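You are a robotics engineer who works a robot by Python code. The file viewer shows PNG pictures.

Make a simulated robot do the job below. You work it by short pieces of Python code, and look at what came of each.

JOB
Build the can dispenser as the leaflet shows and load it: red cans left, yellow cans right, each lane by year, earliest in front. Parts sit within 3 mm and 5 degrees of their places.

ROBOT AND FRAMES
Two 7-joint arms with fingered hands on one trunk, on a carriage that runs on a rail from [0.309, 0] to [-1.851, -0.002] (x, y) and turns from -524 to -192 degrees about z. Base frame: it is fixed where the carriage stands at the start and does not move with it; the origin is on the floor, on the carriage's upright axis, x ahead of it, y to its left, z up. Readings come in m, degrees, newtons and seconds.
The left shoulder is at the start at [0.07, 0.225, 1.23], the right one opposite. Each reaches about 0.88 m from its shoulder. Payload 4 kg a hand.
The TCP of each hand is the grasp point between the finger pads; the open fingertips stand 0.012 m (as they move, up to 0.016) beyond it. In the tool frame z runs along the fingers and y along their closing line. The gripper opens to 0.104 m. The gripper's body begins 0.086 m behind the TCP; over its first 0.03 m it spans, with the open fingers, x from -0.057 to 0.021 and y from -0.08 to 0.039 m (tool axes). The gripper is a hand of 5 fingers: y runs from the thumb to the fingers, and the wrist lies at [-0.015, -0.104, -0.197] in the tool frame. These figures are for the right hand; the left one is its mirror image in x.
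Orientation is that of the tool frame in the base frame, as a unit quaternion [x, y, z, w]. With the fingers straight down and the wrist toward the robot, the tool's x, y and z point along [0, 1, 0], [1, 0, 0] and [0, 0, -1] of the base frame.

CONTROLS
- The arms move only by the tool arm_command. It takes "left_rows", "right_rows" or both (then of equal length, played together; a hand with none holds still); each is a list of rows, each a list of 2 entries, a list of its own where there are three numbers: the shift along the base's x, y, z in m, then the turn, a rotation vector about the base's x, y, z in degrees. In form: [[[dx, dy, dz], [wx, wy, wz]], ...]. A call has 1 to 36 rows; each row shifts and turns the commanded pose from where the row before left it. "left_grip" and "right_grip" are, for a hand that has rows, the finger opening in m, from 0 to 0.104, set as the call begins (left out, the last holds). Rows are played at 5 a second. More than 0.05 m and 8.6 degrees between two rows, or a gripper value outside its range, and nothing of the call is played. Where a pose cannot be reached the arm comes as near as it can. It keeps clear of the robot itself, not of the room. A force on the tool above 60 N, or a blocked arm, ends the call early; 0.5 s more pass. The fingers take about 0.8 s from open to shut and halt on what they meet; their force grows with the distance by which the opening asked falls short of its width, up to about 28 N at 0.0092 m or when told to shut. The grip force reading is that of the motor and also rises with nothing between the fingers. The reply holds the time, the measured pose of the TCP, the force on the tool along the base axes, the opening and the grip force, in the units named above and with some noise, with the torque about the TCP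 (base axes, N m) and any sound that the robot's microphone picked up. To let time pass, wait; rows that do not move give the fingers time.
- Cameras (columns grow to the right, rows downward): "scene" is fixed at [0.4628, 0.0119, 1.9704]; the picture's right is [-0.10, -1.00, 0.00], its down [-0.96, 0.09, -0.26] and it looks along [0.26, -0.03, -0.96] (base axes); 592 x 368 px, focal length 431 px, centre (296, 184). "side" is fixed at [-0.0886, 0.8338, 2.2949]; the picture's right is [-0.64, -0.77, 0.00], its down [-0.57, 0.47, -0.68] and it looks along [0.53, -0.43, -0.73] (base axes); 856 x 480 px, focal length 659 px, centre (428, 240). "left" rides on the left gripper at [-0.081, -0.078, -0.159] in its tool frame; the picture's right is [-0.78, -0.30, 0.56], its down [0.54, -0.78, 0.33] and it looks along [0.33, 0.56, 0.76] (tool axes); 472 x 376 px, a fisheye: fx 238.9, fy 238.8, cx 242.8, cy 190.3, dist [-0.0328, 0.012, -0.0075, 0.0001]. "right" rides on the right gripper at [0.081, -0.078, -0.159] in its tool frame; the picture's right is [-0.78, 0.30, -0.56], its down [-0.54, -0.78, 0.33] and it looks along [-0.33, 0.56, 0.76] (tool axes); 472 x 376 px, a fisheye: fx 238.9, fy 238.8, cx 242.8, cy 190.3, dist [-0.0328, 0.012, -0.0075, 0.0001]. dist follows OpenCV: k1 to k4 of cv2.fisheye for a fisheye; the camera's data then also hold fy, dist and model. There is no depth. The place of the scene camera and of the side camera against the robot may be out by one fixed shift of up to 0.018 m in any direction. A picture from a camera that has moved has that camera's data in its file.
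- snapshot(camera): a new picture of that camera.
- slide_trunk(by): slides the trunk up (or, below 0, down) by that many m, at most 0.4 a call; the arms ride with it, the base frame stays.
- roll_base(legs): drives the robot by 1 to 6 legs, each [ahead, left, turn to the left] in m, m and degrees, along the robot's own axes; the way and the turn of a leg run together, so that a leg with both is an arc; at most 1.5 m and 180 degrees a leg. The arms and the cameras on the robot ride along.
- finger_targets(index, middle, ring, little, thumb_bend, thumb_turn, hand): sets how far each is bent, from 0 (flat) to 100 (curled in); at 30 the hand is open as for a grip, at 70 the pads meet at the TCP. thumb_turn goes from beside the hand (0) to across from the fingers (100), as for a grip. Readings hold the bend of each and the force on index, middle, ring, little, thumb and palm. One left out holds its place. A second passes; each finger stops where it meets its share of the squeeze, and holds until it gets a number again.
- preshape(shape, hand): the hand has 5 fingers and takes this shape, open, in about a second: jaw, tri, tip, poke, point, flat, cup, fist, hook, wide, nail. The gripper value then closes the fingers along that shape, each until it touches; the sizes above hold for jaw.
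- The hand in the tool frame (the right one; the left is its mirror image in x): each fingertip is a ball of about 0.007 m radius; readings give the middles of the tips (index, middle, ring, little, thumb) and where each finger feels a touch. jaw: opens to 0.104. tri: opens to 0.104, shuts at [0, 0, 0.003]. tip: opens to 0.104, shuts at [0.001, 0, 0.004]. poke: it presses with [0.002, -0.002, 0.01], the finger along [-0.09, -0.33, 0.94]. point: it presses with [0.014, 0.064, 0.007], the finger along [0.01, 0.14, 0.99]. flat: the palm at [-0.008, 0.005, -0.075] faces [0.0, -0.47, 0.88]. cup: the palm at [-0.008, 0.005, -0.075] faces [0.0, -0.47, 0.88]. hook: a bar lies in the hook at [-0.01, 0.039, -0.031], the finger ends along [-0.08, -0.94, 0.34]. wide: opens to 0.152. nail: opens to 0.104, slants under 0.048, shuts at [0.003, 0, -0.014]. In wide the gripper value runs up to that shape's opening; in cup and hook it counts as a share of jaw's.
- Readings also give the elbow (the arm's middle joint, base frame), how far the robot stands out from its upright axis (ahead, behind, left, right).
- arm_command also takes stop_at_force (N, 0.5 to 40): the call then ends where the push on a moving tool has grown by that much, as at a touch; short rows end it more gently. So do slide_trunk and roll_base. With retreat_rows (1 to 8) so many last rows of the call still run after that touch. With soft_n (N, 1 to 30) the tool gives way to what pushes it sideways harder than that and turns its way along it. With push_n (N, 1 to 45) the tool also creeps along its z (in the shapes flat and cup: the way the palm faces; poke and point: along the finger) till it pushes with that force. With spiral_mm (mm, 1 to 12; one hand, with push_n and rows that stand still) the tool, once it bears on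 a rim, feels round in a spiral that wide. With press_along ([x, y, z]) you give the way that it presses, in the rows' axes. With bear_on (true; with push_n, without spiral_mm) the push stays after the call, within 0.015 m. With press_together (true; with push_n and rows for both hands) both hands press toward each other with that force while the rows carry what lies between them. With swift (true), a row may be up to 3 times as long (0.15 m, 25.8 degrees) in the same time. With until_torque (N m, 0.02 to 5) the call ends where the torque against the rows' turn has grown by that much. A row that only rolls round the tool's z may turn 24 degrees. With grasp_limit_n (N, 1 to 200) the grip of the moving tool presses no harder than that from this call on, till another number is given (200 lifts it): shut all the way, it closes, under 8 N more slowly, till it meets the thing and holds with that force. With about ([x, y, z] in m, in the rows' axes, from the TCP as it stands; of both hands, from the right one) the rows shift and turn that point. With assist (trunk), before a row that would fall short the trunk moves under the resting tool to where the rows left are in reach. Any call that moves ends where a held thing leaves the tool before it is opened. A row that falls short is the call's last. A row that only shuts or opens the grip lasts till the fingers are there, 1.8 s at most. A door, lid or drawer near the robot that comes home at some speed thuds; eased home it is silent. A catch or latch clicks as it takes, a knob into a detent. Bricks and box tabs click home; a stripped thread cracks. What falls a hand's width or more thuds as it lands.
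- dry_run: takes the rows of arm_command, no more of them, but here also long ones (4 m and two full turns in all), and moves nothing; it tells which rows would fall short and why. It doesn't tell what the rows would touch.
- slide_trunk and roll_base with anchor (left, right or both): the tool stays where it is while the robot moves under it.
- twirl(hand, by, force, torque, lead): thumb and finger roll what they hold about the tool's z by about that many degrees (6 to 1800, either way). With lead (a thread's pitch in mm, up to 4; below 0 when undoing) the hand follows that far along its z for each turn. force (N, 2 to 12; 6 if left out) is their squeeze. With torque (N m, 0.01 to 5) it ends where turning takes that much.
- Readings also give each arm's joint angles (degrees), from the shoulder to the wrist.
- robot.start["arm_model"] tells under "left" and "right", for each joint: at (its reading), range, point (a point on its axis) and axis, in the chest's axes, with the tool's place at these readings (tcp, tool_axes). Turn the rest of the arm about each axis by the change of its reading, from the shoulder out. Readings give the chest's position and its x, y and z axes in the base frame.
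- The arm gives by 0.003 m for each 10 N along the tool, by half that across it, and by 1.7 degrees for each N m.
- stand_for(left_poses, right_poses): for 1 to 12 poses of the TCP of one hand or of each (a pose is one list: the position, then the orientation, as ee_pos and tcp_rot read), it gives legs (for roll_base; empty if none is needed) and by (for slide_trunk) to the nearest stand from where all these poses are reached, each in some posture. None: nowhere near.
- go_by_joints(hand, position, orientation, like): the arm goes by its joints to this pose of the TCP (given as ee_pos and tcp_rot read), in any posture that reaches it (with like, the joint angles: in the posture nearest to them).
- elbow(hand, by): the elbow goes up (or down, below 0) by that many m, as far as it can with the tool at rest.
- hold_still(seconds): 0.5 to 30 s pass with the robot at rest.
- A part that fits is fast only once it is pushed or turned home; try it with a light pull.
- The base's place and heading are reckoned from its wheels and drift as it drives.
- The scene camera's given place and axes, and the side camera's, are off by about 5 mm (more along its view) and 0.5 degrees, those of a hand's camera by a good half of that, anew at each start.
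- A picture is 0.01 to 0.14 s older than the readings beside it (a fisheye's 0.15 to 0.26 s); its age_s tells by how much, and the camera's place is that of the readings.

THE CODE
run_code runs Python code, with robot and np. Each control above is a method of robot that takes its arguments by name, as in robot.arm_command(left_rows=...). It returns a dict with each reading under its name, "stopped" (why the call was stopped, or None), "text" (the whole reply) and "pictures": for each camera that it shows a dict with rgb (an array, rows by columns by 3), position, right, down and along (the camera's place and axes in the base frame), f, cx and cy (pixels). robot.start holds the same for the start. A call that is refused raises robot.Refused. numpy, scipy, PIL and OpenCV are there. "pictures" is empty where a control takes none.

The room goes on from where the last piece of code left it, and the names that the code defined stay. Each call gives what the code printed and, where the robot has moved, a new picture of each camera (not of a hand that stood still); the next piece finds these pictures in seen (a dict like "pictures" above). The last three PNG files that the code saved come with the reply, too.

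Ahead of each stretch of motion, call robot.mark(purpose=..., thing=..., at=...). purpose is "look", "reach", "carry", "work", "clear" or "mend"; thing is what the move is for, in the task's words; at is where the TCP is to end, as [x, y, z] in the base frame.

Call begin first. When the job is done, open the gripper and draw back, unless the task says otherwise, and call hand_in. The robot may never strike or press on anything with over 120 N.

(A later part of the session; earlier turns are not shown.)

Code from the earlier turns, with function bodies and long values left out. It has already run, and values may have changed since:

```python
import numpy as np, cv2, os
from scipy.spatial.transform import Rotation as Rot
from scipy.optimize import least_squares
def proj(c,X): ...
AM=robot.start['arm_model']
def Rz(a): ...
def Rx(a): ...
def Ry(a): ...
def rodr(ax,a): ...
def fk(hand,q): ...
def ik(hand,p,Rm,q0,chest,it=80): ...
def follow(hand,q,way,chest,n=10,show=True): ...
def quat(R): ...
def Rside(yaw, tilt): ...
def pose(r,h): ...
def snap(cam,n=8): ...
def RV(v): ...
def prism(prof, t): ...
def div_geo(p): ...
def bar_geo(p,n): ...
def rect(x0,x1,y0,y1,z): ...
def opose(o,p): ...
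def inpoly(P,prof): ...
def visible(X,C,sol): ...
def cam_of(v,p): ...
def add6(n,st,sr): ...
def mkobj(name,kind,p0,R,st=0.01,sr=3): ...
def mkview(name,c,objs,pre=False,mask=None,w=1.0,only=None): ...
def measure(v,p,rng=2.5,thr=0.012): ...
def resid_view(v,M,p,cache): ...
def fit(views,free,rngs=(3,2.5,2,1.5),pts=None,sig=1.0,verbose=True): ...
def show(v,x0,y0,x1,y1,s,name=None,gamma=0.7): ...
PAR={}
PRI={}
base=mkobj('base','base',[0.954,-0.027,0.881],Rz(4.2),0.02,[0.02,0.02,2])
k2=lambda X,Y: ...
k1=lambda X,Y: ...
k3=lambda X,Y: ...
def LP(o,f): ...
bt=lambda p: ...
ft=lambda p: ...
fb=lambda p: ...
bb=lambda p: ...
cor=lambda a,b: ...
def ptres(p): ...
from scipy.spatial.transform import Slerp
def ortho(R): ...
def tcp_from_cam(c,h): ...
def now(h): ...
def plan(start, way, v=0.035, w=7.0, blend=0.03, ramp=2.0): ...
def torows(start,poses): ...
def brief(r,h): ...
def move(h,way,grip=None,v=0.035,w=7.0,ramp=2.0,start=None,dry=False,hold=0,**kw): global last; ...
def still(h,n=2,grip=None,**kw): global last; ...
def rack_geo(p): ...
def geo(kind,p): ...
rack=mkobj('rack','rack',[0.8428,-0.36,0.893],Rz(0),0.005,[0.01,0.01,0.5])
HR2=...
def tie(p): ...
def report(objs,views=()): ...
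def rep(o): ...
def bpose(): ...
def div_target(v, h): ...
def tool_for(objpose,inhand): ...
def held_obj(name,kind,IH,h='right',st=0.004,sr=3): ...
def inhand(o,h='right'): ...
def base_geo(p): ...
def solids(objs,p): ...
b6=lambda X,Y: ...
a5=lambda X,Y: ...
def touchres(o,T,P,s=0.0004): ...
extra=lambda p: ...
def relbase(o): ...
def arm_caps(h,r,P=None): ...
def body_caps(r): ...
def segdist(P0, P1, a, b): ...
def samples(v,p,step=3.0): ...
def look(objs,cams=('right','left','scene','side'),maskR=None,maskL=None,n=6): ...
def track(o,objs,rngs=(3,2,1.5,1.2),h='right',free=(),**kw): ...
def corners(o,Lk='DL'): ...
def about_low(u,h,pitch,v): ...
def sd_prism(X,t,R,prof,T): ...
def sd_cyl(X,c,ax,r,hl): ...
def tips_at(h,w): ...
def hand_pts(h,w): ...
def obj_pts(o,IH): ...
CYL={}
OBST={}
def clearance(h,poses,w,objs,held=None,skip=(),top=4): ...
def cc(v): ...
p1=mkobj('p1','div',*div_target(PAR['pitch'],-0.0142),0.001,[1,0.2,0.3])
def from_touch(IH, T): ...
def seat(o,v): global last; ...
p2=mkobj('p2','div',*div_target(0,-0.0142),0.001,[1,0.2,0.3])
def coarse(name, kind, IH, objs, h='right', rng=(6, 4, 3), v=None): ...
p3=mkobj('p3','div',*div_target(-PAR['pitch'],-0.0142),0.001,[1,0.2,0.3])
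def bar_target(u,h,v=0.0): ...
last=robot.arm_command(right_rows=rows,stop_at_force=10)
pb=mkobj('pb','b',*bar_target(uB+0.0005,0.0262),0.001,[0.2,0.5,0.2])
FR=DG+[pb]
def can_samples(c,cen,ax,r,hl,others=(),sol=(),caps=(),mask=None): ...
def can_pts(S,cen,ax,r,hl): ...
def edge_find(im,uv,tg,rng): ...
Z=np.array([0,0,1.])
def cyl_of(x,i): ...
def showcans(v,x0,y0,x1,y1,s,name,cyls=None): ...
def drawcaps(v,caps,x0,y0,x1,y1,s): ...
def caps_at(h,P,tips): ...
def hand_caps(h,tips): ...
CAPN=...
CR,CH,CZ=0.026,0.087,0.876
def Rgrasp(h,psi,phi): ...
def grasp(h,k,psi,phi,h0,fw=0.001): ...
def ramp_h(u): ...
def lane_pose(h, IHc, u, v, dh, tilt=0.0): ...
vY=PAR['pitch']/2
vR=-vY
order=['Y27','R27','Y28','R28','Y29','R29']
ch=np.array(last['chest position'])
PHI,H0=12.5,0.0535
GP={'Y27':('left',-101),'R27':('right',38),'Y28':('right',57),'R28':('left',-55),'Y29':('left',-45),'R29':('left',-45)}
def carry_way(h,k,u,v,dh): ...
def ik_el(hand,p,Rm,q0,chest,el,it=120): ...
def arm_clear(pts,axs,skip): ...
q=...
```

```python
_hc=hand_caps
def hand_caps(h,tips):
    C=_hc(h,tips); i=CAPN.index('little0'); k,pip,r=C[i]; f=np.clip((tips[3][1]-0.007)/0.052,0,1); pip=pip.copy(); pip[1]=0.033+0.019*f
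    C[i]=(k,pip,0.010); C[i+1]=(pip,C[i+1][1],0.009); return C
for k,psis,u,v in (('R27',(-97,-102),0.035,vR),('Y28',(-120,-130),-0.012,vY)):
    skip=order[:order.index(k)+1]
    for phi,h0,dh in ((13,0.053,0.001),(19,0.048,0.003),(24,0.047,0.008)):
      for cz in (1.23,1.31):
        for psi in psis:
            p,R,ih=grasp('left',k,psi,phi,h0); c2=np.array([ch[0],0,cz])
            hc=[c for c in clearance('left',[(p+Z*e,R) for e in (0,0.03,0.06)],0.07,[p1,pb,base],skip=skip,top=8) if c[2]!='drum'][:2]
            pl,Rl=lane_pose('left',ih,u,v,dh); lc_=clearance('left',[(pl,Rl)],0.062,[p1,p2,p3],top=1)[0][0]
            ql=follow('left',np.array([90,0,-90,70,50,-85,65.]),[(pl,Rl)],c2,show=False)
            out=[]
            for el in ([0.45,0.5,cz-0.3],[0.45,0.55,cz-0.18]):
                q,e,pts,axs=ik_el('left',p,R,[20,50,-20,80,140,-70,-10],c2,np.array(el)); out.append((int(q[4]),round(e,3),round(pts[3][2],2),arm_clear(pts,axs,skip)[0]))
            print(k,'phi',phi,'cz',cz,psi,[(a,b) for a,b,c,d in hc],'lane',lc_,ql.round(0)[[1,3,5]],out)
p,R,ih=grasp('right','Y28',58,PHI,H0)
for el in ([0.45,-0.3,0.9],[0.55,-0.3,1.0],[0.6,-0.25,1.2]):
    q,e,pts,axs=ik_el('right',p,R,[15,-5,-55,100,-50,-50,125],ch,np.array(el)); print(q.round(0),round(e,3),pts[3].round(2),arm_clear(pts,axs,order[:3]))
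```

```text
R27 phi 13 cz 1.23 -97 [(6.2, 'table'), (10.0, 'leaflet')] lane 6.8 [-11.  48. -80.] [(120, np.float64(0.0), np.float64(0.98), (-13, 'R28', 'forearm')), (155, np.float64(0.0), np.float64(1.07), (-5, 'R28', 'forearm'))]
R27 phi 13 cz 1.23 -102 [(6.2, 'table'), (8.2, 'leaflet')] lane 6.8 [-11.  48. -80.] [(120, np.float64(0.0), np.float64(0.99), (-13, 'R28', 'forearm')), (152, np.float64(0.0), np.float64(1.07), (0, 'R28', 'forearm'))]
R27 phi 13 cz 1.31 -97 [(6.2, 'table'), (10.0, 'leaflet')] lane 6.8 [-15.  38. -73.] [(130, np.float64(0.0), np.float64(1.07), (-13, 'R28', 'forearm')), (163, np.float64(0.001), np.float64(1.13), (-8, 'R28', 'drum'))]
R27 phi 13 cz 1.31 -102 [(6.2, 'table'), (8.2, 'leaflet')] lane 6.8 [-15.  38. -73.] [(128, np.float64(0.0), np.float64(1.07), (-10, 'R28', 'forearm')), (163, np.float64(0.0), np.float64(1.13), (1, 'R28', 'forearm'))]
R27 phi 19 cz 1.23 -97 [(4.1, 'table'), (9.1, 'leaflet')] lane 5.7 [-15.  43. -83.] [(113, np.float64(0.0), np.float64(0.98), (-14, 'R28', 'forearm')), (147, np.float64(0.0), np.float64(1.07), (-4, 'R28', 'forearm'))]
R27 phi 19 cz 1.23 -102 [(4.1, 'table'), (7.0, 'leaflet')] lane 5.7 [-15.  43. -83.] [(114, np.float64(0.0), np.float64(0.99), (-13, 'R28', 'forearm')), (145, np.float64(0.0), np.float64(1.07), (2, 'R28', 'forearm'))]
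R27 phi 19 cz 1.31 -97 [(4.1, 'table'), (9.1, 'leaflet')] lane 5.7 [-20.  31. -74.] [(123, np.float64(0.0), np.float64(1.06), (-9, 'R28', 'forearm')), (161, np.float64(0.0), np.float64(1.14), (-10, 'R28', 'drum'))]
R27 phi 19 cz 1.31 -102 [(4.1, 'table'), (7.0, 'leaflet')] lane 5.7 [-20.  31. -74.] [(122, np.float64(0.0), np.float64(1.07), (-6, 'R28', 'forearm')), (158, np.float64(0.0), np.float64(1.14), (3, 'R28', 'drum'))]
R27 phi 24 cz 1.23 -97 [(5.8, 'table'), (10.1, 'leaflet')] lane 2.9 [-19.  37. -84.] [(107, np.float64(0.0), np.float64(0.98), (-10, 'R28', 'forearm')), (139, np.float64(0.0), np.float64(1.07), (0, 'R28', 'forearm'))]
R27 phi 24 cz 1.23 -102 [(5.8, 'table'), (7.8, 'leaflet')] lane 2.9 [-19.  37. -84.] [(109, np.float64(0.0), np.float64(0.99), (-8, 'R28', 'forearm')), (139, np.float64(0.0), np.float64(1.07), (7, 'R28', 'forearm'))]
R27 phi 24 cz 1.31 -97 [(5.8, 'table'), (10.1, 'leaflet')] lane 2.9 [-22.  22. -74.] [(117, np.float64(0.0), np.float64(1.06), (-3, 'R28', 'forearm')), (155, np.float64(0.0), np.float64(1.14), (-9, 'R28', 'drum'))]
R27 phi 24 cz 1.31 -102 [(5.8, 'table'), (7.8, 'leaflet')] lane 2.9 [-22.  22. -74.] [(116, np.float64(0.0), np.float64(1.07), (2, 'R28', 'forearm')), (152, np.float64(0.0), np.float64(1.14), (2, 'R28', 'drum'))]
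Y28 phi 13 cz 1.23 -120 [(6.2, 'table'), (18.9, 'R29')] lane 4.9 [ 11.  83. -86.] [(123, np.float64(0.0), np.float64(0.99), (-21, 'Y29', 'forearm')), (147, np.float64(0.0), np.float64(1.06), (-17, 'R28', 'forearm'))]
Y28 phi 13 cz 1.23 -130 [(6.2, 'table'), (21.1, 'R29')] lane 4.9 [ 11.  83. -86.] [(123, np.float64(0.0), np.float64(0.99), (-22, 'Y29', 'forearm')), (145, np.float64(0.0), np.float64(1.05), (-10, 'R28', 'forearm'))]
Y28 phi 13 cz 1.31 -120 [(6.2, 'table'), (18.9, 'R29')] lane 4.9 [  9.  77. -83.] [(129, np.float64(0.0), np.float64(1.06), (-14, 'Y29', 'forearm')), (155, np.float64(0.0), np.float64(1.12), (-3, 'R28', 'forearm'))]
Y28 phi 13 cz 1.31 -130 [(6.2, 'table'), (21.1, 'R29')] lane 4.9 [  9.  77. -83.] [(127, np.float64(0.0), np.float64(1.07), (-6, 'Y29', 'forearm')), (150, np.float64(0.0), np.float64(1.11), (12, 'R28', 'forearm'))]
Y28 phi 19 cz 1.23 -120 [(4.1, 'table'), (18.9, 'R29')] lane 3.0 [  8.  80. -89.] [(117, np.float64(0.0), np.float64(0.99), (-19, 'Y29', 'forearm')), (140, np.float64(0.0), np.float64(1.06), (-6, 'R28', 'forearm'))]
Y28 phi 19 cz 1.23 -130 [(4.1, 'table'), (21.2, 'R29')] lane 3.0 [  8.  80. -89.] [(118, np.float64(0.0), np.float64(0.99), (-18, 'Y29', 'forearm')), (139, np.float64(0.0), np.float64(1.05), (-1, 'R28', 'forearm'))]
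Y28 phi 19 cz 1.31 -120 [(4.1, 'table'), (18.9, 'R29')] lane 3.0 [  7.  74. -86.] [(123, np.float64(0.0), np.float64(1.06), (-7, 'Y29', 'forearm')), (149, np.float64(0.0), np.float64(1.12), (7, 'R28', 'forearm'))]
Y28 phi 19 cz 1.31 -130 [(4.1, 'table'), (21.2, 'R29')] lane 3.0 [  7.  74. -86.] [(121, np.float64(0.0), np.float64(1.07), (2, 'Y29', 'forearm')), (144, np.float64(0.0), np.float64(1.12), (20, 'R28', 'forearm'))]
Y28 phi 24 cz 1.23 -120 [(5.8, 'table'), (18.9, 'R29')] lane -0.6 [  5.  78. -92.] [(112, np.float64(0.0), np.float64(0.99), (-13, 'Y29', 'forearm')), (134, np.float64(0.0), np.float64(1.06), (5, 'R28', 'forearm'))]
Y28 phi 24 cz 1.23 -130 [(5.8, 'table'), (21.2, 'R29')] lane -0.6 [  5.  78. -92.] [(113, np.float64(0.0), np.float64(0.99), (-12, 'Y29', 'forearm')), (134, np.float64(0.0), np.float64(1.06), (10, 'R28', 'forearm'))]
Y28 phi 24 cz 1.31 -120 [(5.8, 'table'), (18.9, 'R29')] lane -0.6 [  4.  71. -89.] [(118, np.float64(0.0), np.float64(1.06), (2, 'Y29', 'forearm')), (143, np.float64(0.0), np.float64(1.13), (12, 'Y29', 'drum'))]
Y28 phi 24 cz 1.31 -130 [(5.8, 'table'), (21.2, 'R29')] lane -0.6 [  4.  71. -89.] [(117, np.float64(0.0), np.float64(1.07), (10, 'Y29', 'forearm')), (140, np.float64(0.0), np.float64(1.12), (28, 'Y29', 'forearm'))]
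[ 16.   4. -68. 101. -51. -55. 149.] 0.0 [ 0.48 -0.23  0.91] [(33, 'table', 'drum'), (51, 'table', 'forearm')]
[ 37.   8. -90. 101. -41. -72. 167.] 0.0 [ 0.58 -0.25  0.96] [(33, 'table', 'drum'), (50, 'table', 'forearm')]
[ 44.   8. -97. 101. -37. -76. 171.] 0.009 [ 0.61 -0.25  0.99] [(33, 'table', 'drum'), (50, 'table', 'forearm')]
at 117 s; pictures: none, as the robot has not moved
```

```python
def toC(p,R,hd): 
    c=np.array([ch[0],0,0]); return c+Rz(-hd)@(p-c),Rz(-hd)@R
for hd in (22,28,34):
  for k,psi,u,v in (('R27',37,0.035,vR),('Y28',58,-0.012,vY)):
    p,R,ih=grasp('right',k,psi,PHI,H0); pl,Rl=lane_pose('right',ih,u,v,0.001); print('heading',hd,k)
    q=follow('right',np.array([90,30,-90,90,50,-80,60.]),[toC(pl+Z*0.14,Rl,hd),toC(p+Z*0.15,R,hd),toC(p,R,hd)],ch)
    t,Rr,pts,axs=fk('right',q); c=np.array([ch[0],0,0]); pts=(pts+ch-c)@Rz(hd).T+c; axs=axs@Rz(hd).T
    print('   arm',arm_clear(pts,axs,order[:order.index(k)+1]))
for psi in (33,35,37,39,41):
    p,R,ih=grasp('right','R27',psi,PHI,H0)
    print(psi,[c for c in clearance('right',[(p+Z*e,R) for e in (0,0.03,0.06)],0.072,[p1,pb,base],skip=order[:2],top=5)][:4])
```

```text
heading 22 R27
[ 0.898 -0.316  1.073] [ 96.  54. -92. 104.  56. -88.  64.] err 0.000 elbow [ 0.59 -0.49  1.25] wrist [ 0.81 -0.26  1.27]
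[0.907 0.108 1.08 ] [ 33. -19. -53.  85. -61. -91. 144.] err 0.000 elbow [ 0.55 -0.1   0.97] wrist [0.69 0.16 1.11]
[0.907 0.108 0.93 ] [ 23. -18. -53.  69. -70. -80. 164.] err 0.000 elbow [ 0.51 -0.11  0.94] wrist [0.69 0.16 0.96]
   arm [(29, 'table', 'drum'), (30, 'R29', 'forearm')]
heading 22 Y28
[ 0.885 -0.205  1.078] [ 104.   40. -100.  106.   62.  -92.   79.] err 0.000 elbow [ 0.64 -0.43  1.29] wrist [ 0.79 -0.15  1.27]
[ 0.81  -0.013  1.08 ] [ 11.   6. -46. 131. -44. -76. 122.] err 0.000 elbow [ 0.45 -0.25  0.9 ] wrist [ 0.59 -0.04  1.11]
[ 0.81  -0.013  0.93 ] [-12.  -2. -33. 114. -62. -40. 135.] err 0.000 elbow [ 0.32 -0.2   0.9 ] wrist [ 0.59 -0.04  0.96]
   arm [(36, 'table', 'drum'), (53, 'table', 'forearm')]
heading 28 R27
[ 0.862 -0.377  1.073] [ 95.  64. -90. 109.  55. -90.  64.] err 0.000 elbow [ 0.54 -0.52  1.25] wrist [ 0.78 -0.31  1.27]
[0.915 0.044 1.08 ] [ 30. -16. -48.  91. -65. -91. 141.] err 0.000 elbow [ 0.54 -0.12  0.96] wrist [0.71 0.12 1.11]
[0.915 0.044 0.93 ] [ 20. -14. -48.  75. -72. -80. 162.] err 0.000 elbow [ 0.5  -0.13  0.93] wrist [0.71 0.12 0.96]
   arm [(28, 'table', 'drum'), (30, 'R29', 'forearm')]
heading 28 Y28
[ 0.861 -0.265  1.078] [ 105.   49. -101.  111.   61.  -95.   81.] err 0.000 elbow [ 0.61 -0.47  1.29] wrist [ 0.78 -0.2   1.27]
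[ 0.805 -0.066  1.08 ] [  8.   9. -42. 136. -45. -77. 122.] err 0.000 elbow [ 0.43 -0.26  0.9 ] wrist [ 0.58 -0.07  1.11]
[ 0.805 -0.066  0.93 ] [-15.  -1. -28. 117. -64. -41. 137.] err 0.000 elbow [ 0.3  -0.21  0.9 ] wrist [ 0.58 -0.07  0.96]
   arm [(35, 'table', 'drum'), (53, 'table', 'forearm')]
heading 34 R27
[ 0.819 -0.433  1.073] [ 94.  74. -87. 114.  55. -92.  64.] err 0.000 elbow [ 0.49 -0.55  1.24] wrist [ 0.74 -0.36  1.27]
[ 0.917 -0.02   1.08 ] [ 27. -13. -43.  96. -68. -91. 138.] err 0.011 elbow [ 0.53 -0.13  0.94] wrist [0.72 0.07 1.11]
[ 0.917 -0.02   0.93 ] [ 17. -11. -42.  80. -74. -81. 160.] err 0.000 elbow [ 0.49 -0.15  0.92] wrist [0.72 0.07 0.96]
   arm [(28, 'table', 'drum'), (30, 'R29', 'forearm')]
heading 34 Y28
[ 0.83  -0.321  1.078] [ 105.   58. -100.  116.   60.  -97.   81.] err 0.000 elbow [ 0.56 -0.5   1.28] wrist [ 0.75 -0.24  1.27]
[ 0.796 -0.118  1.08 ] [  4.  12. -38. 140. -47. -79. 123.] err 0.011 elbow [ 0.41 -0.28  0.9 ] wrist [ 0.57 -0.1   1.11]
[ 0.796 -0.118  0.93 ] [-19.  -0. -24. 121. -65. -41. 139.] err 0.000 elbow [ 0.28 -0.22  0.9 ] wrist [ 0.57 -0.1   0.96]
   arm [(35, 'table', 'drum'), (53, 'table', 'forearm')]
33 [(-1.7, 'Y29', 'wrist', 0), (6.5, 'table', 'little2', 0), (24.7, 'R29', 'wrist', 0), (41.9, 'Y28', 'palm', 0)]
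35 [(2.9, 'Y29', 'wrist', 0), (6.5, 'table', 'little2', 0), (19.8, 'R29', 'wrist', 0), (39.6, 'Y28', 'palm', 0)]
37 [(6.5, 'table', 'little2', 0), (7.6, 'Y29', 'wrist', 0), (14.9, 'R29', 'wrist', 0), (37.5, 'Y28', 'palm', 0)]
39 [(6.5, 'table', 'little2', 0), (10.0, 'R29', 'wrist', 0), (12.2, 'Y29', 'wrist', 0), (35.5, 'Y28', 'palm', 0)]
41 [(5.2, 'R29', 'wrist', 0), (6.5, 'table', 'little2', 0), (16.8, 'Y29', 'wrist', 0), (33.6, 'Y28', 'palm', 0)]
at 117 s; pictures: none, as the robot has not moved
```

```python
HD=27.0; GP.update(R27=('right',38.5),Y28=('right',58))
p,R=now('right'); RW=Rgrasp('right',38.5-HD,PHI); pW=np.array([0.91,-0.28,1.12])
way=[(p+[0,0,0.075],R),(pW,RW)]
pl=plan((p,R),way,0.03,7.5); print(len(pl),clearance('right',pl,0.02,FR+[rack],top=3))
move('right',way,v=0.03,w=7.5,dry=True)
robot.mark(purpose='clear',thing='blue back bar',at=pW.tolist())
still('right',2,grip=0.022)
p,R=now('right'); way[0]=(p+[0,0,0.075],R)
move('right',way,v=0.03,w=7.5,hold=1); print(last['right_elbow'])
L=look(FR,maskR=HR2)
fit(list(L.values()),['base','p1','p2','p3','pb','pg',L['right']['name'],L['left']['name']],rngs=(3,2,1.5)); rep(base)
for o in FR[1:]: a,b=relbase(o); print(o['name'],(a*1e3).round(1),b.round(2))
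```

```text
20 [(3.6, 'pb', 'thumb2', 0), (6.6, 'p2', 'index1', 0), (17.7, 'p3', 'little2', 0)]
20 every row is in reach
right fingertips at the last pose, as now bent (base frame): [[0.917, -0.285, 1.124], [0.91, -0.283, 1.108], [0.904, -0.281, 1.093], [0.89, -0.286, 1.081], [0.91, -0.267, 1.119]]
right stop: None | t 118.0 F [-0.3, -0.3, 0.7] M [-0.02, -0.01, -0.01] w 0.0238 gf 0.1 ff [0.1, 0.0, 0.1, 0.1, 0.0, 0.1] q [93.9, 39.4, -104.7, 116.4, 50.8, -60.0, 75.6]
    ["right joints allow a turn about the tool's z of: [120.0, -210.0]"]
   tcp [ 0.8353 -0.0741  0.981 ] rot vs down (zyx) [15.86 -0.92  3.24]
right stop: None | t 122.6 F [0.1, -0.6, -0.2] M [0.01, 0.03, 0.01] w 0.0228 gf 0.0 ff [0.1, 0.1, 0.0, 0.0, 0.1, 0.0] q [61.5, 57.2, -73.7, 126.3, -7.1, -93.0, 170.4]
    ["right joints allow a turn about the tool's z of: [80.0, -170.0]"]
   tcp [ 0.9103 -0.2796  1.1197] rot vs down (zyx) [-78.74  -0.03  77.41]
[0.5513, -0.5005, 1.1415]
right46 106 med|r| 0.33; left46 626 med|r| 0.25; scene46 568 med|r| 0.20; side46 249 med|r| 0.10; 
base [ 0.9354 -0.0317  0.899 ] ypr [ 3.75 -0.   -0.  ] sd mm [0.56, 0.36, 1.15] deg [0.02, 0.02, 0.19]
p1 [  0.4 101.9 -14.5] [180.     0.    -0.25]
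p2 [  0.4  -0.3 -14.5] [179.99  -0.01  -0.02]
p3 [   0.4 -101.6  -14. ] [-179.87    0.01    0.32]
pg [105.7  -0.6   7.5] [-89.96   0.01   0.07]
pb [-104.    -0.3   25.7] [-89.99   0.01   0.06]
at 123 s; pictures: scene, right, side
```

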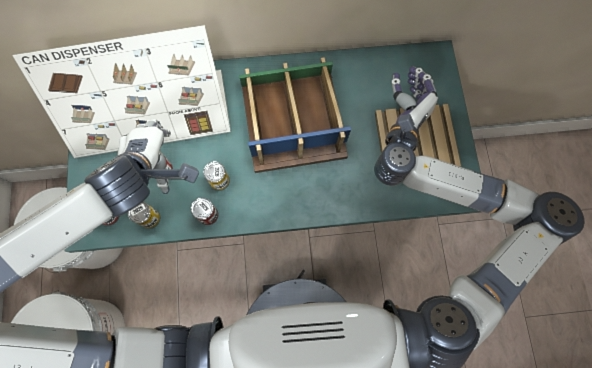

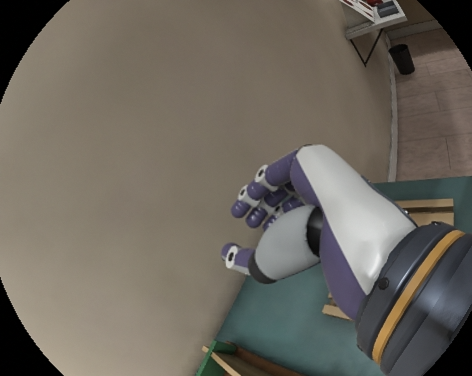

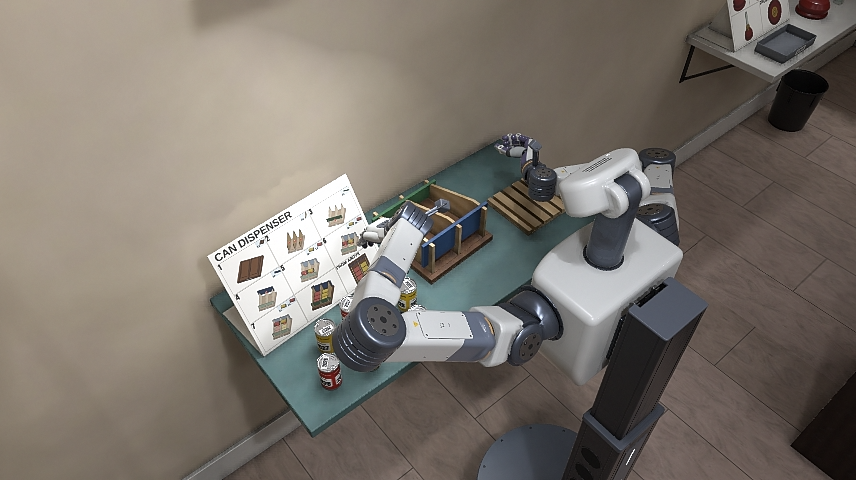

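```python
pg_,Rg_,ih=grasp('left','Y27',-101,PHI,H0)
q0=np.array(last['left_joint angles']); ch=np.array(last['chest position'])
for el in ([0.45,0.5,1.0],[0.45,0.55,1.1]):
    q1,e,pts,axs=ik_el('left',pg_+Z*0.14,Rg_,[18,50,16,74,120,-91,11],ch,np.array(el)); print(q1.round(0),e,pts[3])
    poses=[]
    for s in np.linspace(0,1,11):
        t,R,pts,axs=fk('left',q0+(q1-q0)*s); poses.append((t+ch,R))
    print(np.array([p for p,R in poses]).T); print(clearance('left',poses,0.104,FR,top=3))
```

```text
[ 17.  48.  17.  72. 118. -91.   8.] 5.335150431108781e-16 [0.4582 0.4826 1.0252]
[[0.7458 0.7648 0.7758 0.781  0.7826 0.7826 0.7827 0.784  0.7874 0.7931 0.8009]
 [0.2473 0.2866 0.3264 0.3638 0.3962 0.4215 0.4385 0.4463 0.4446 0.4336 0.4137]
 [1.1571 1.1793 1.1929 1.1973 1.1929 1.1808 1.1627 1.1406 1.1164 1.0921 1.0695]]
[(71.0, 'Y27', 'little2', 10), (81.0, 'leaflet', 'little1', 10), (95.5, 'R27', 'ring2', 10)]
[ 15.  67.  -8.  72. 146. -77.  -5.] 2.5330999877961755e-16 [0.428  0.5361 1.1037]
[[0.7458 0.7571 0.7636 0.767  0.769  0.7707 0.7732 0.7772 0.783  0.7908 0.8009]
 [0.2473 0.2831 0.3157 0.344  0.3675 0.3862 0.4002 0.4098 0.4152 0.4165 0.4137]
 [1.1571 1.1636 1.165  1.1619 1.155  1.1451 1.1329 1.1188 1.1033 1.0868 1.0695]]
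[(71.0, 'Y27', 'little2', 10), (81.0, 'leaflet', 'little1', 10), (95.5, 'R27', 'ring2', 10)]
at 123 s; pictures: none, as the robot has not moved
```

```python
robot.mark(purpose='reach',thing='yellow can 2027',at=pg_.tolist())
last=robot.go_by_joints(hand='left',position=(pg_+Z*0.14).tolist(),orientation=quat(Rg_),like=q1.tolist()); brief(last,'left'); print(last['left_elbow'])
L=look(FR,cams=('left','scene','side'))
showcans(L['left'],0,0,472,376,3,'a.png')
print(robot.dry_run(left_rows=[[[0,0,-0.035],[0,0,0]]]*4)['text'])
```

```text
left stop: None | t 125.2 F [-0.3, 0.4, 0.0] M [0.0, 0.02, -0.02] w 0.1037 gf 0.2 ff [0.1, 0.0, 0.1, 0.0, 0.1, 0.0] q [12.9, 65.1, -3.9, 72.9, 143.3, -77.5, -3.3]
   tcp [0.8    0.4144 1.0678] rot vs down (zyx) [-10.97  -0.17 -77.33]
[0.4279, 0.5329, 1.0942]
every row is in reach
left fingertips at the last pose, as now bent (base frame): [[0.857, 0.398, 0.935], [0.859, 0.401, 0.918], [0.861, 0.408, 0.902], [0.862, 0.43, 0.892], [0.743, 0.423, 0.929]]
at 125 s; pictures: scene, left, side, a.png
```

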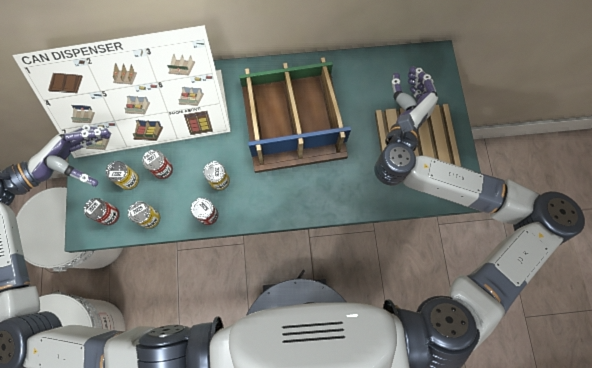

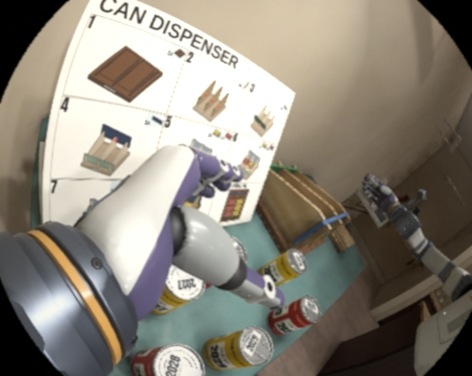

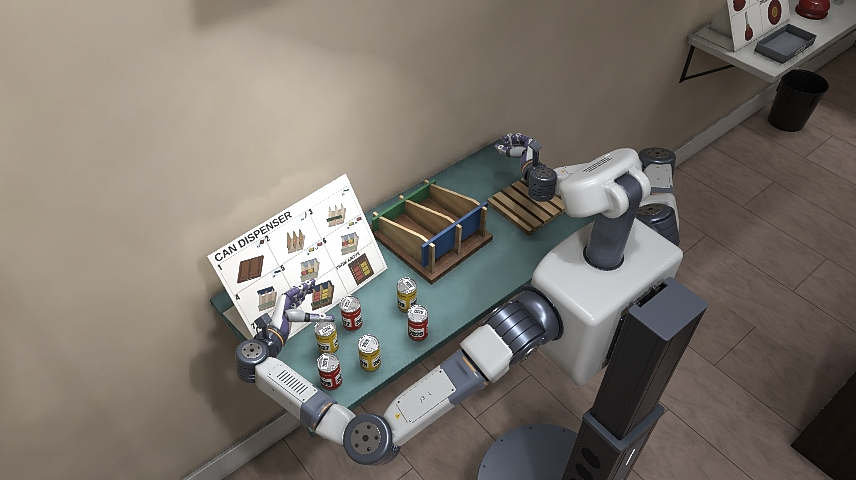

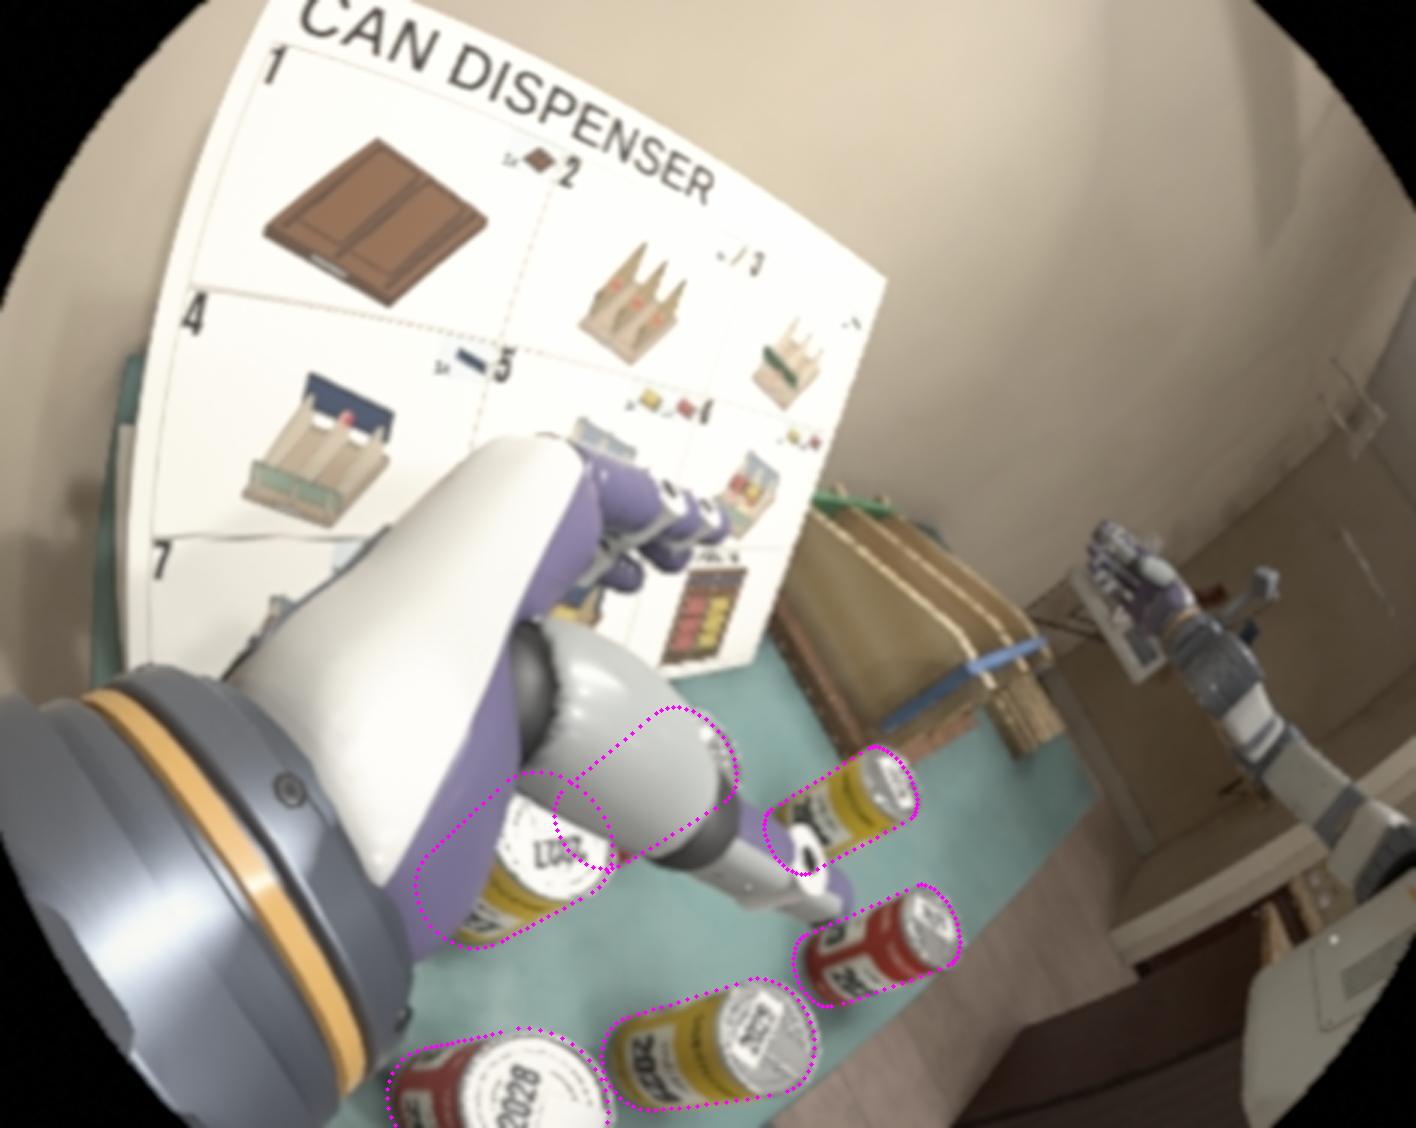

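```python
pg_=pg_+Z*0.001
move('left',[(pg_,Rg_)],grip=0.074,v=0.025,ramp=2.0); print(last['left_elbow'],last['left_fingertips'])
if np.abs(last['left_contact_force']).max()<3 and max(last['left_finger forces'])<1:
    still('left',8,grip=0.0,grasp_limit_n=16)
    print(last['left_fingertips'],last.get('left_touch'))
```

```text
left stop: None | t 127.2 F [0.2, -0.7, -1.3] M [0.0, -0.03, -0.02] w 0.0757 gf 0.0 ff [0.0, 0.0, 0.0, 0.0, 0.0, 0.1] q [16.5, 52.9, -9.9, 55.2, 136.3, -83.4, -18.7]
    ["left joints allow a turn about the tool's z of: [40.0, -120.0]"]
   tcp [0.8018 0.4144 0.9296] rot vs down (zyx) [-10.94  -0.06 -77.39]
[0.4559, 0.4952, 1.0374] [[-0.0063, 0.0432, 0.0035], [0.0108, 0.0433, 0.0035], [0.0274, 0.0453, 0.0002], [0.0434, 0.0457, -0.0143], [-0.0001, -0.0451, 0.0028]]
left stop: None | t 130.4 F [-1.5, -0.7, -0.1] M [0.01, -0.02, 0.01] w 0.0431 gf 15.3 ff [7.9, 5.3, 2.4, 0.1, 16.1, 0.0] q [16.4, 52.9, -9.9, 55.3, 136.3, -83.3, -18.8]
    ["left joints allow a turn about the tool's z of: [40.0, -120.0]"]
   tcp [0.8014 0.4142 0.9289] rot vs down (zyx) [-10.94  -0.07 -77.31]
[[-0.0067, 0.0258, 0.0047], [0.0121, 0.0272, 0.0043], [0.0276, 0.0289, 0.0003], [0.0429, 0.023, -0.0122], [0.0, -0.0338, 0.0032]] [[-0.0061, 0.0216, 0.0031], [0.0119, 0.0225, 0.0031], [0.0265, 0.022, 0.0006], None, [0.0005, -0.0303, 0.0021]]
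at 130 s; pictures: scene, left, side
```

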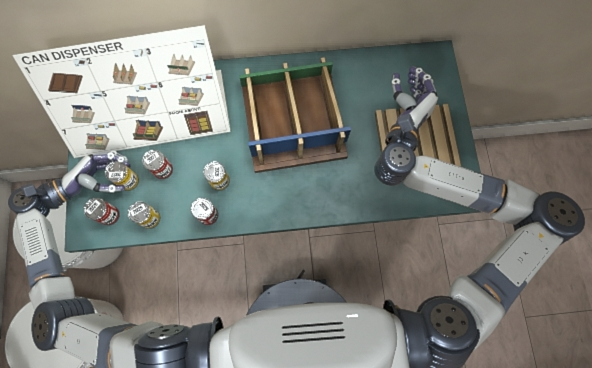

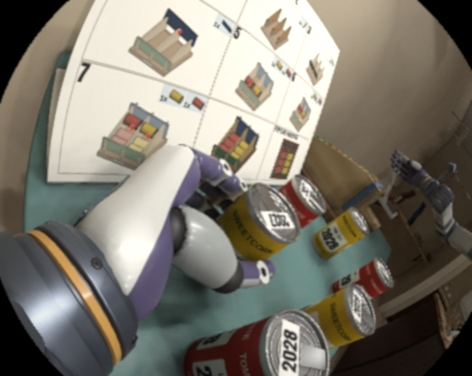

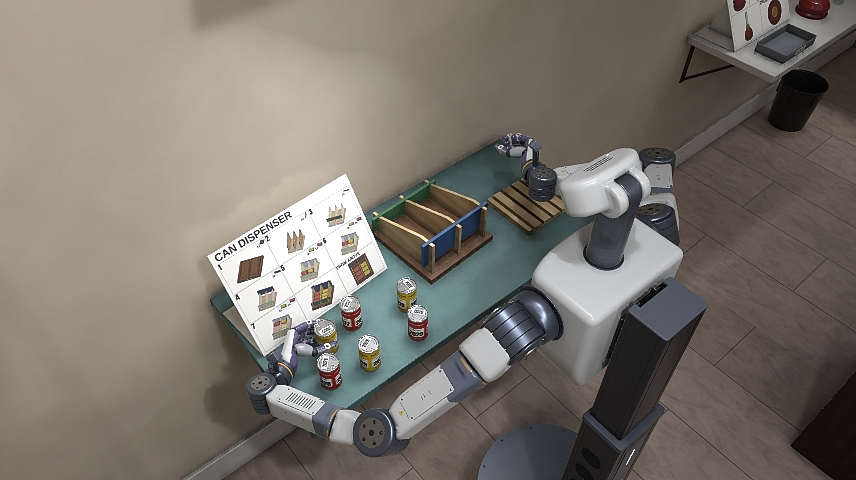

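```python
def can_held_pts(ih):
    c,a=ih; S=np.array([(s,t,0) for s in (-1,-0.5,0,0.5,1) for t in np.linspace(0,6.283,16,endpoint=False)]); return can_pts(S,c,a,CR,CH/2)[0]
def ih_now(h,k):
    p,R=now(h); c,a=R.T@(CYL[k][0]-p),R.T@Z; T=np.array([t for t in last[h+'_touch'] if t is not None],float)
    c=c.copy(); c[1]=(T[0,1]+T[-1,1])/2; return c,a
def carry(h,k,ih,u,v,dh,lift=0.13,dry=False,mid=None,vv=0.035,w=7.0):
    p,R=now(h); pl,Rl=lane_pose(h,ih,u,v,dh); Rm=Slerp([0,1],Rot.from_matrix([R,Rl]))(0.8).as_matrix()
    pm=p+(pl-p)*0.8 if mid is None else np.array(mid); pm[2]=max(pl[2]+0.05,1.10)
    way=[(p+Z*lift,R),(pm,Rm),(pl+Z*0.025,Rl),(pl,Rl)]
    pls=plan((p,R),way,vv,w); cl=clearance(h,pls[2:],0.052,FR,held=can_held_pts(ih),skip=[k],top=4); print(len(pls),cl)
    move(h,way,v=vv,w=w,hold=2,dry=dry or cl[0][0]<6); return cl
def track_can(h,ih,cams=('left','right','scene','side'),rngs=(4,3,2,1.5),wide=False):
    Lk=look(FR,cams=cams,maskR=MASKC['right'],maskL=MASKC['left']); P=now(h)
    hv=[v for k,v in Lk.items() if k in('left','right')]
    if wide:
        for v in hv:
            for k in 'xy': PRI[v['name']+'.'+k]=(0,0.003)
            PRI[v['name']+'.rz']=(0,0.4)
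    fit(hv,[v['name'] for v in hv],rngs=(4,3,2,1.5),verbose=False)
    c0=P[0]+P[1]@ih[0]; a0=P[1]@ih[1]; e1=np.cross(a0,Z); e1/=np.linalg.norm(e1); e2=np.cross(a0,e1)
    T=np.array([t for t in last[h+'_touch'] if t is not None],float)@P[1].T+P[0]
    cy=lambda x:(c0+x[:3],(a0+x[3]*e1+x[4]*e2)/np.linalg.norm(a0+x[3]*e1+x[4]*e2),CR-0.0004,CH/2)
    x=np.zeros(5); sol=solids(FR,PAR)
    for rng in rngs:
        M=[]
        for v in Lk.values():
            c=cam_of(v,PAR); S=can_samples(c,*cy(x),sol=sol,caps=v['caps'],mask=v['mask'])
            if len(S)<3: continue
            X,dX=can_pts(S,*cy(x)); uv=proj(c,X); tg=proj(c,X+1e-4*dX)-uv; tg/=np.linalg.norm(tg,axis=1)[:,None]
            m,n,ok=edge_find(v['im'],uv,tg,rng)
            if ok.any(): M.append((c,S[ok],m[ok],n[ok]))
        def f(x):
            cc_,a,r,hl=cy(x); d=T-cc_; tr=(np.linalg.norm(d-np.outer(d@a,a),axis=1)-CR)/0.0012
            return np.concatenate([((proj(c,can_pts(S,cc_,a,r,hl)[0])-m)*n).sum(1) for c,S,m,n in M]+[tr,x[:3]/0.008,x[3:]/0.2])
        x=least_squares(f,x,loss='cauchy',f_scale=0.3*rng,x_scale=[1e-3]*3+[0.02]*2).x
    cc_,a,r,hl=cy(x); tb,Rb=bpose(); ab=Rb.T@a*(-1 if h=='left' else 1)
    print('can rel base mm',((Rb.T@(cc_-tb))*1e3).round(1),'yaw %.1f tilt %.1f'%(np.degrees(np.arctan2(-ab[0],ab[1])),np.degrees(np.arcsin(ab[2]))),'n',[len(m[1]) for m in M],'res',np.median(np.abs(f(x))).round(2),'moved',(x[:3]*1e3).round(1))
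    for v in hv: n=v['name']; print('  view',n,[float(round(PAR[n+'.'+k]*1e3,1)) for k in 'xyz'],[float(round(PAR[n+'.r'+k],2)) for k in 'xyz'])
    return (P[1].T@(cc_-P[0]),P[1].T@a),cy(x),Lk
MASKC={'left':[[(246,185),(225,158),(195,143),(165,143),(0,235),(0,376),(125,376),(140,320),(175,268),(225,294),(278,286),(276,258),(240,258),(225,228),(232,205)]],
       'right':[[(240,185),(262,158),(300,143),(325,143),(472,230),(472,376),(350,376),(355,320),(322,268),(262,294),(208,286),(210,258),(246,258),(261,228),(254,205)]]}
ih=ih_now('left','Y27'); print(ih)
carry('left','Y27',ih,0.033,vY,0.085,dry=True)
```

```text
(array([ 0.0093, -0.0043,  0.0017]), array([-0.9756,  0.0012, -0.2197]))
20 [(14.1, 'p1', 'held', 17), (14.2, 'p2', 'held', 17), (38.0, 'R28', 'thumb0', 0), (41.6, 'R27', 'held', 0)]
22 every row is in reach
left fingertips at the last pose, as now bent (base frame): [[0.997, 0.008, 1.016], [0.997, 0.025, 1.02], [0.997, 0.04, 1.027], [0.991, 0.052, 1.042], [0.937, 0.01, 1.018]]
at 130 s; pictures: scene, side
```

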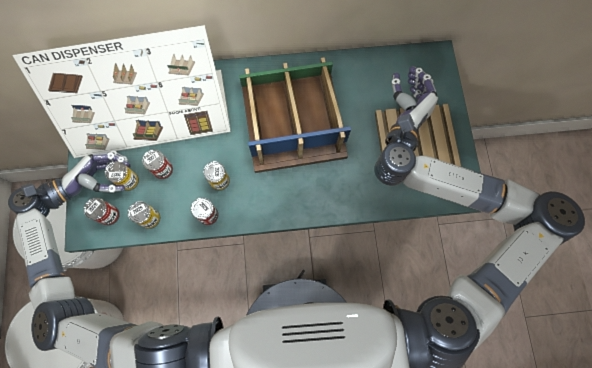

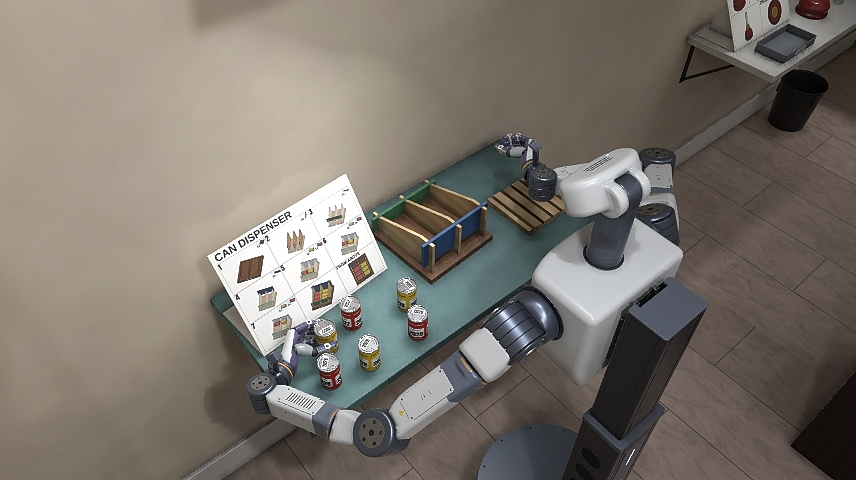

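```python
def sim(h,poses,q,hd=0.0,gain=0.0):
    rg=np.array(AM[h]['range']); mid=rg.mean(1); half=(rg[:,1]-rg[:,0])/2; q=np.array(q,float); c=np.array([ch[0],0,0]); out=[]
    for p,Rm in poses:
        p,Rm=toC(p,Rm,hd)
        for it in range(12):
            t,R,pts,axs=fk(h,q); e=np.r_[p-ch-t,0.3*Rot.from_matrix(Rm@R.T).as_rotvec()]; J=np.vstack([np.cross(axs,t-pts).T,0.3*axs.T])
            W=np.ones(7)
            for rep_ in range(3):
                Jw=J*W; dq=W*(Jw.T@np.linalg.solve(Jw@Jw.T+1e-5*np.eye(6),e)); qn=q+np.degrees(dq); bad=(qn<rg[:,0]+1.5)|(qn>rg[:,1]-1.5)
                if not (bad&(W>0)).any(): break
                W[bad]=0
            q=np.clip(qn,rg[:,0]+1.5,rg[:,1]-1.5)
        t,R,pts,axs=fk(h,q); err=np.linalg.norm(p-ch-t); out.append((q.copy(),(pts+ch-c)@Rz(hd).T+c,axs@Rz(hd).T,err))
    return out
def arm_report(out,skip,every=3):
    for i,(q,pts,axs,err) in enumerate(out):
        if i%every==0 or i==len(out)-1:
            el=min([(round(float(sd_cyl(pts[3][None],*c)[0]-0.068)*1e3),n) for n,c in CYL.items() if n not in skip]+[(round(float(sd_prism(pts[3][None],*OBST['table'])[0]-0.068)*1e3),'table')])
            print(i,q.round(0),'err %.3f'%err,'elbow',pts[3].round(2),el,arm_clear(pts,axs,skip)[0])
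p,R=now('left'); pl,Rl=lane_pose('left',ih,0.033,vY,0.085); Rm=Slerp([0,1],Rot.from_matrix([R,Rl]))(0.8).as_matrix(); pm=p+(pl-p)*0.8; pm[2]=1.10
pls=plan((p,R),[(p+Z*0.13,R),(pm,Rm),(pl+Z*0.025,Rl),(pl,Rl),(pl-Z*0.085,Rl)],0.035,7)
arm_report(sim('left',pls,last['left_joint angles']),['Y27'],2)
```

```text
0 [ 17.  53. -10.  55. 136. -83. -18.] err 0.000 elbow [0.45 0.49 1.04] (175, 'table') (39, 'table', 'drum')
2 [ 15.  57.  -8.  63. 138. -81. -12.] err 0.000 elbow [0.44 0.51 1.06] (197, 'table') (87, 'R28', 'forearm')
4 [ 14.  63.  -5.  73. 139. -76.  -5.] err 0.000 elbow [0.43 0.53 1.08] (222, 'R28') (114, 'R28', 'drum')
6 [ 19.  67. -11.  86. 130. -65.   4.] err 0.000 elbow [0.44 0.54 1.11] (231, 'R28') (131, 'R28', 'drum')
8 [ 34.  67. -24.  97. 109. -58.  22.] err 0.000 elbow [0.47 0.53 1.12] (213, 'R28') (163, 'R28', 'forearm')
10 [ 51.  59. -37. 103.  85. -64.  41.] err 0.000 elbow [0.53 0.51 1.13] (166, 'R28') (169, 'R28', 'forearm')
12 [ 64.  47. -48. 103.  66. -77.  52.] err 0.000 elbow [0.6  0.46 1.14] (127, 'R28') (151, 'R28', 'forearm')
14 [ 74.  32. -58.  97.  53. -88.  57.] err 0.000 elbow [0.66 0.39 1.16] (131, 'Y29') (155, 'Y29', 'forearm')
16 [ 79.  18. -68.  86.  44. -94.  58.] err 0.000 elbow [0.7  0.31 1.18] (147, 'Y29') (171, 'Y29', 'forearm')
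18 [ 79.   9. -75.  75.  37. -93.  59.] err 0.000 elbow [0.71 0.26 1.17] (139, 'R29') (163, 'R29', 'forearm')
20 [ 74.   8. -78.  72.  33. -88.  61.] err 0.000 elbow [0.7  0.25 1.14] (110, 'R29') (134, 'R29', 'forearm')
22 [ 72.   7. -80.  70.  32. -85.  62.] err 0.000 elbow [0.7  0.25 1.13] (98, 'R29') (121, 'R29', 'forearm')
at 130 s; pictures: none, as the robot has not moved
```

```python
robot.mark(purpose='carry',thing='yellow can 2027',at=lane_pose('left',ih,0.033,vY,0.0)[0].tolist())
carry('left','Y27',ih,0.033,vY,0.085); print(last['left_elbow'],last.get('left_touch'),last.get('left_mean force'))
CYL.pop('Y27')
ih,cy,Lk=track_can('left',ih)
showcans(Lk['left'],130,80,430,340,4,'a.png',[cy]); showcans(Lk['scene'],220,30,360,180,7,'b.png',[cy]); showcans(Lk['side'],360,150,500,290,7,'c.png',[cy])
```

```text
20 [(14.1, 'p1', 'held', 17), (14.2, 'p2', 'held', 17), (38.0, 'R28', 'thumb0', 0), (41.6, 'R27', 'held', 0)]
left stop: None | t 134.9 F [-0.1, 0.1, -2.5] M [0.01, -0.05, 0.0] w 0.0425 gf 16.3 ff [8.1, 6.0, 1.8, 0.1, 15.9, 0.0] q [78.5, 7.8, -74.8, 73.7, 36.8, -93.1, 58.4]
    ["left joints allow a turn about the tool's z of: [100.0, -60.0]"]
   tcp [0.9712 0.0112 1.0203] rot vs down (zyx) [ 3.7   0.16 12.4 ]
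[0.7101, 0.2534, 1.1697] [[-0.0044, 0.0214, 0.0032], [0.0108, 0.0227, 0.0032], [0.0273, 0.0222, 0.0012], None, [0.0001, -0.0288, 0.0018]] [-0.11, -0.25, -2.16]
can rel base mm [ 34.6  48.6 122.3] yaw 1.9 tilt -0.9 n [31, 11] res 0.2 moved [ 0.4 -1.3  0.7]
  view left48 [-0.6, 1.5, -1.8] [-0.02, 0.05, 0.09]
  view right48 [-1.0, -0.1, -1.2] [-0.04, 0.25, 0.02]
at 135 s; pictures: scene, left, side, a.png, b.png, c.png
```

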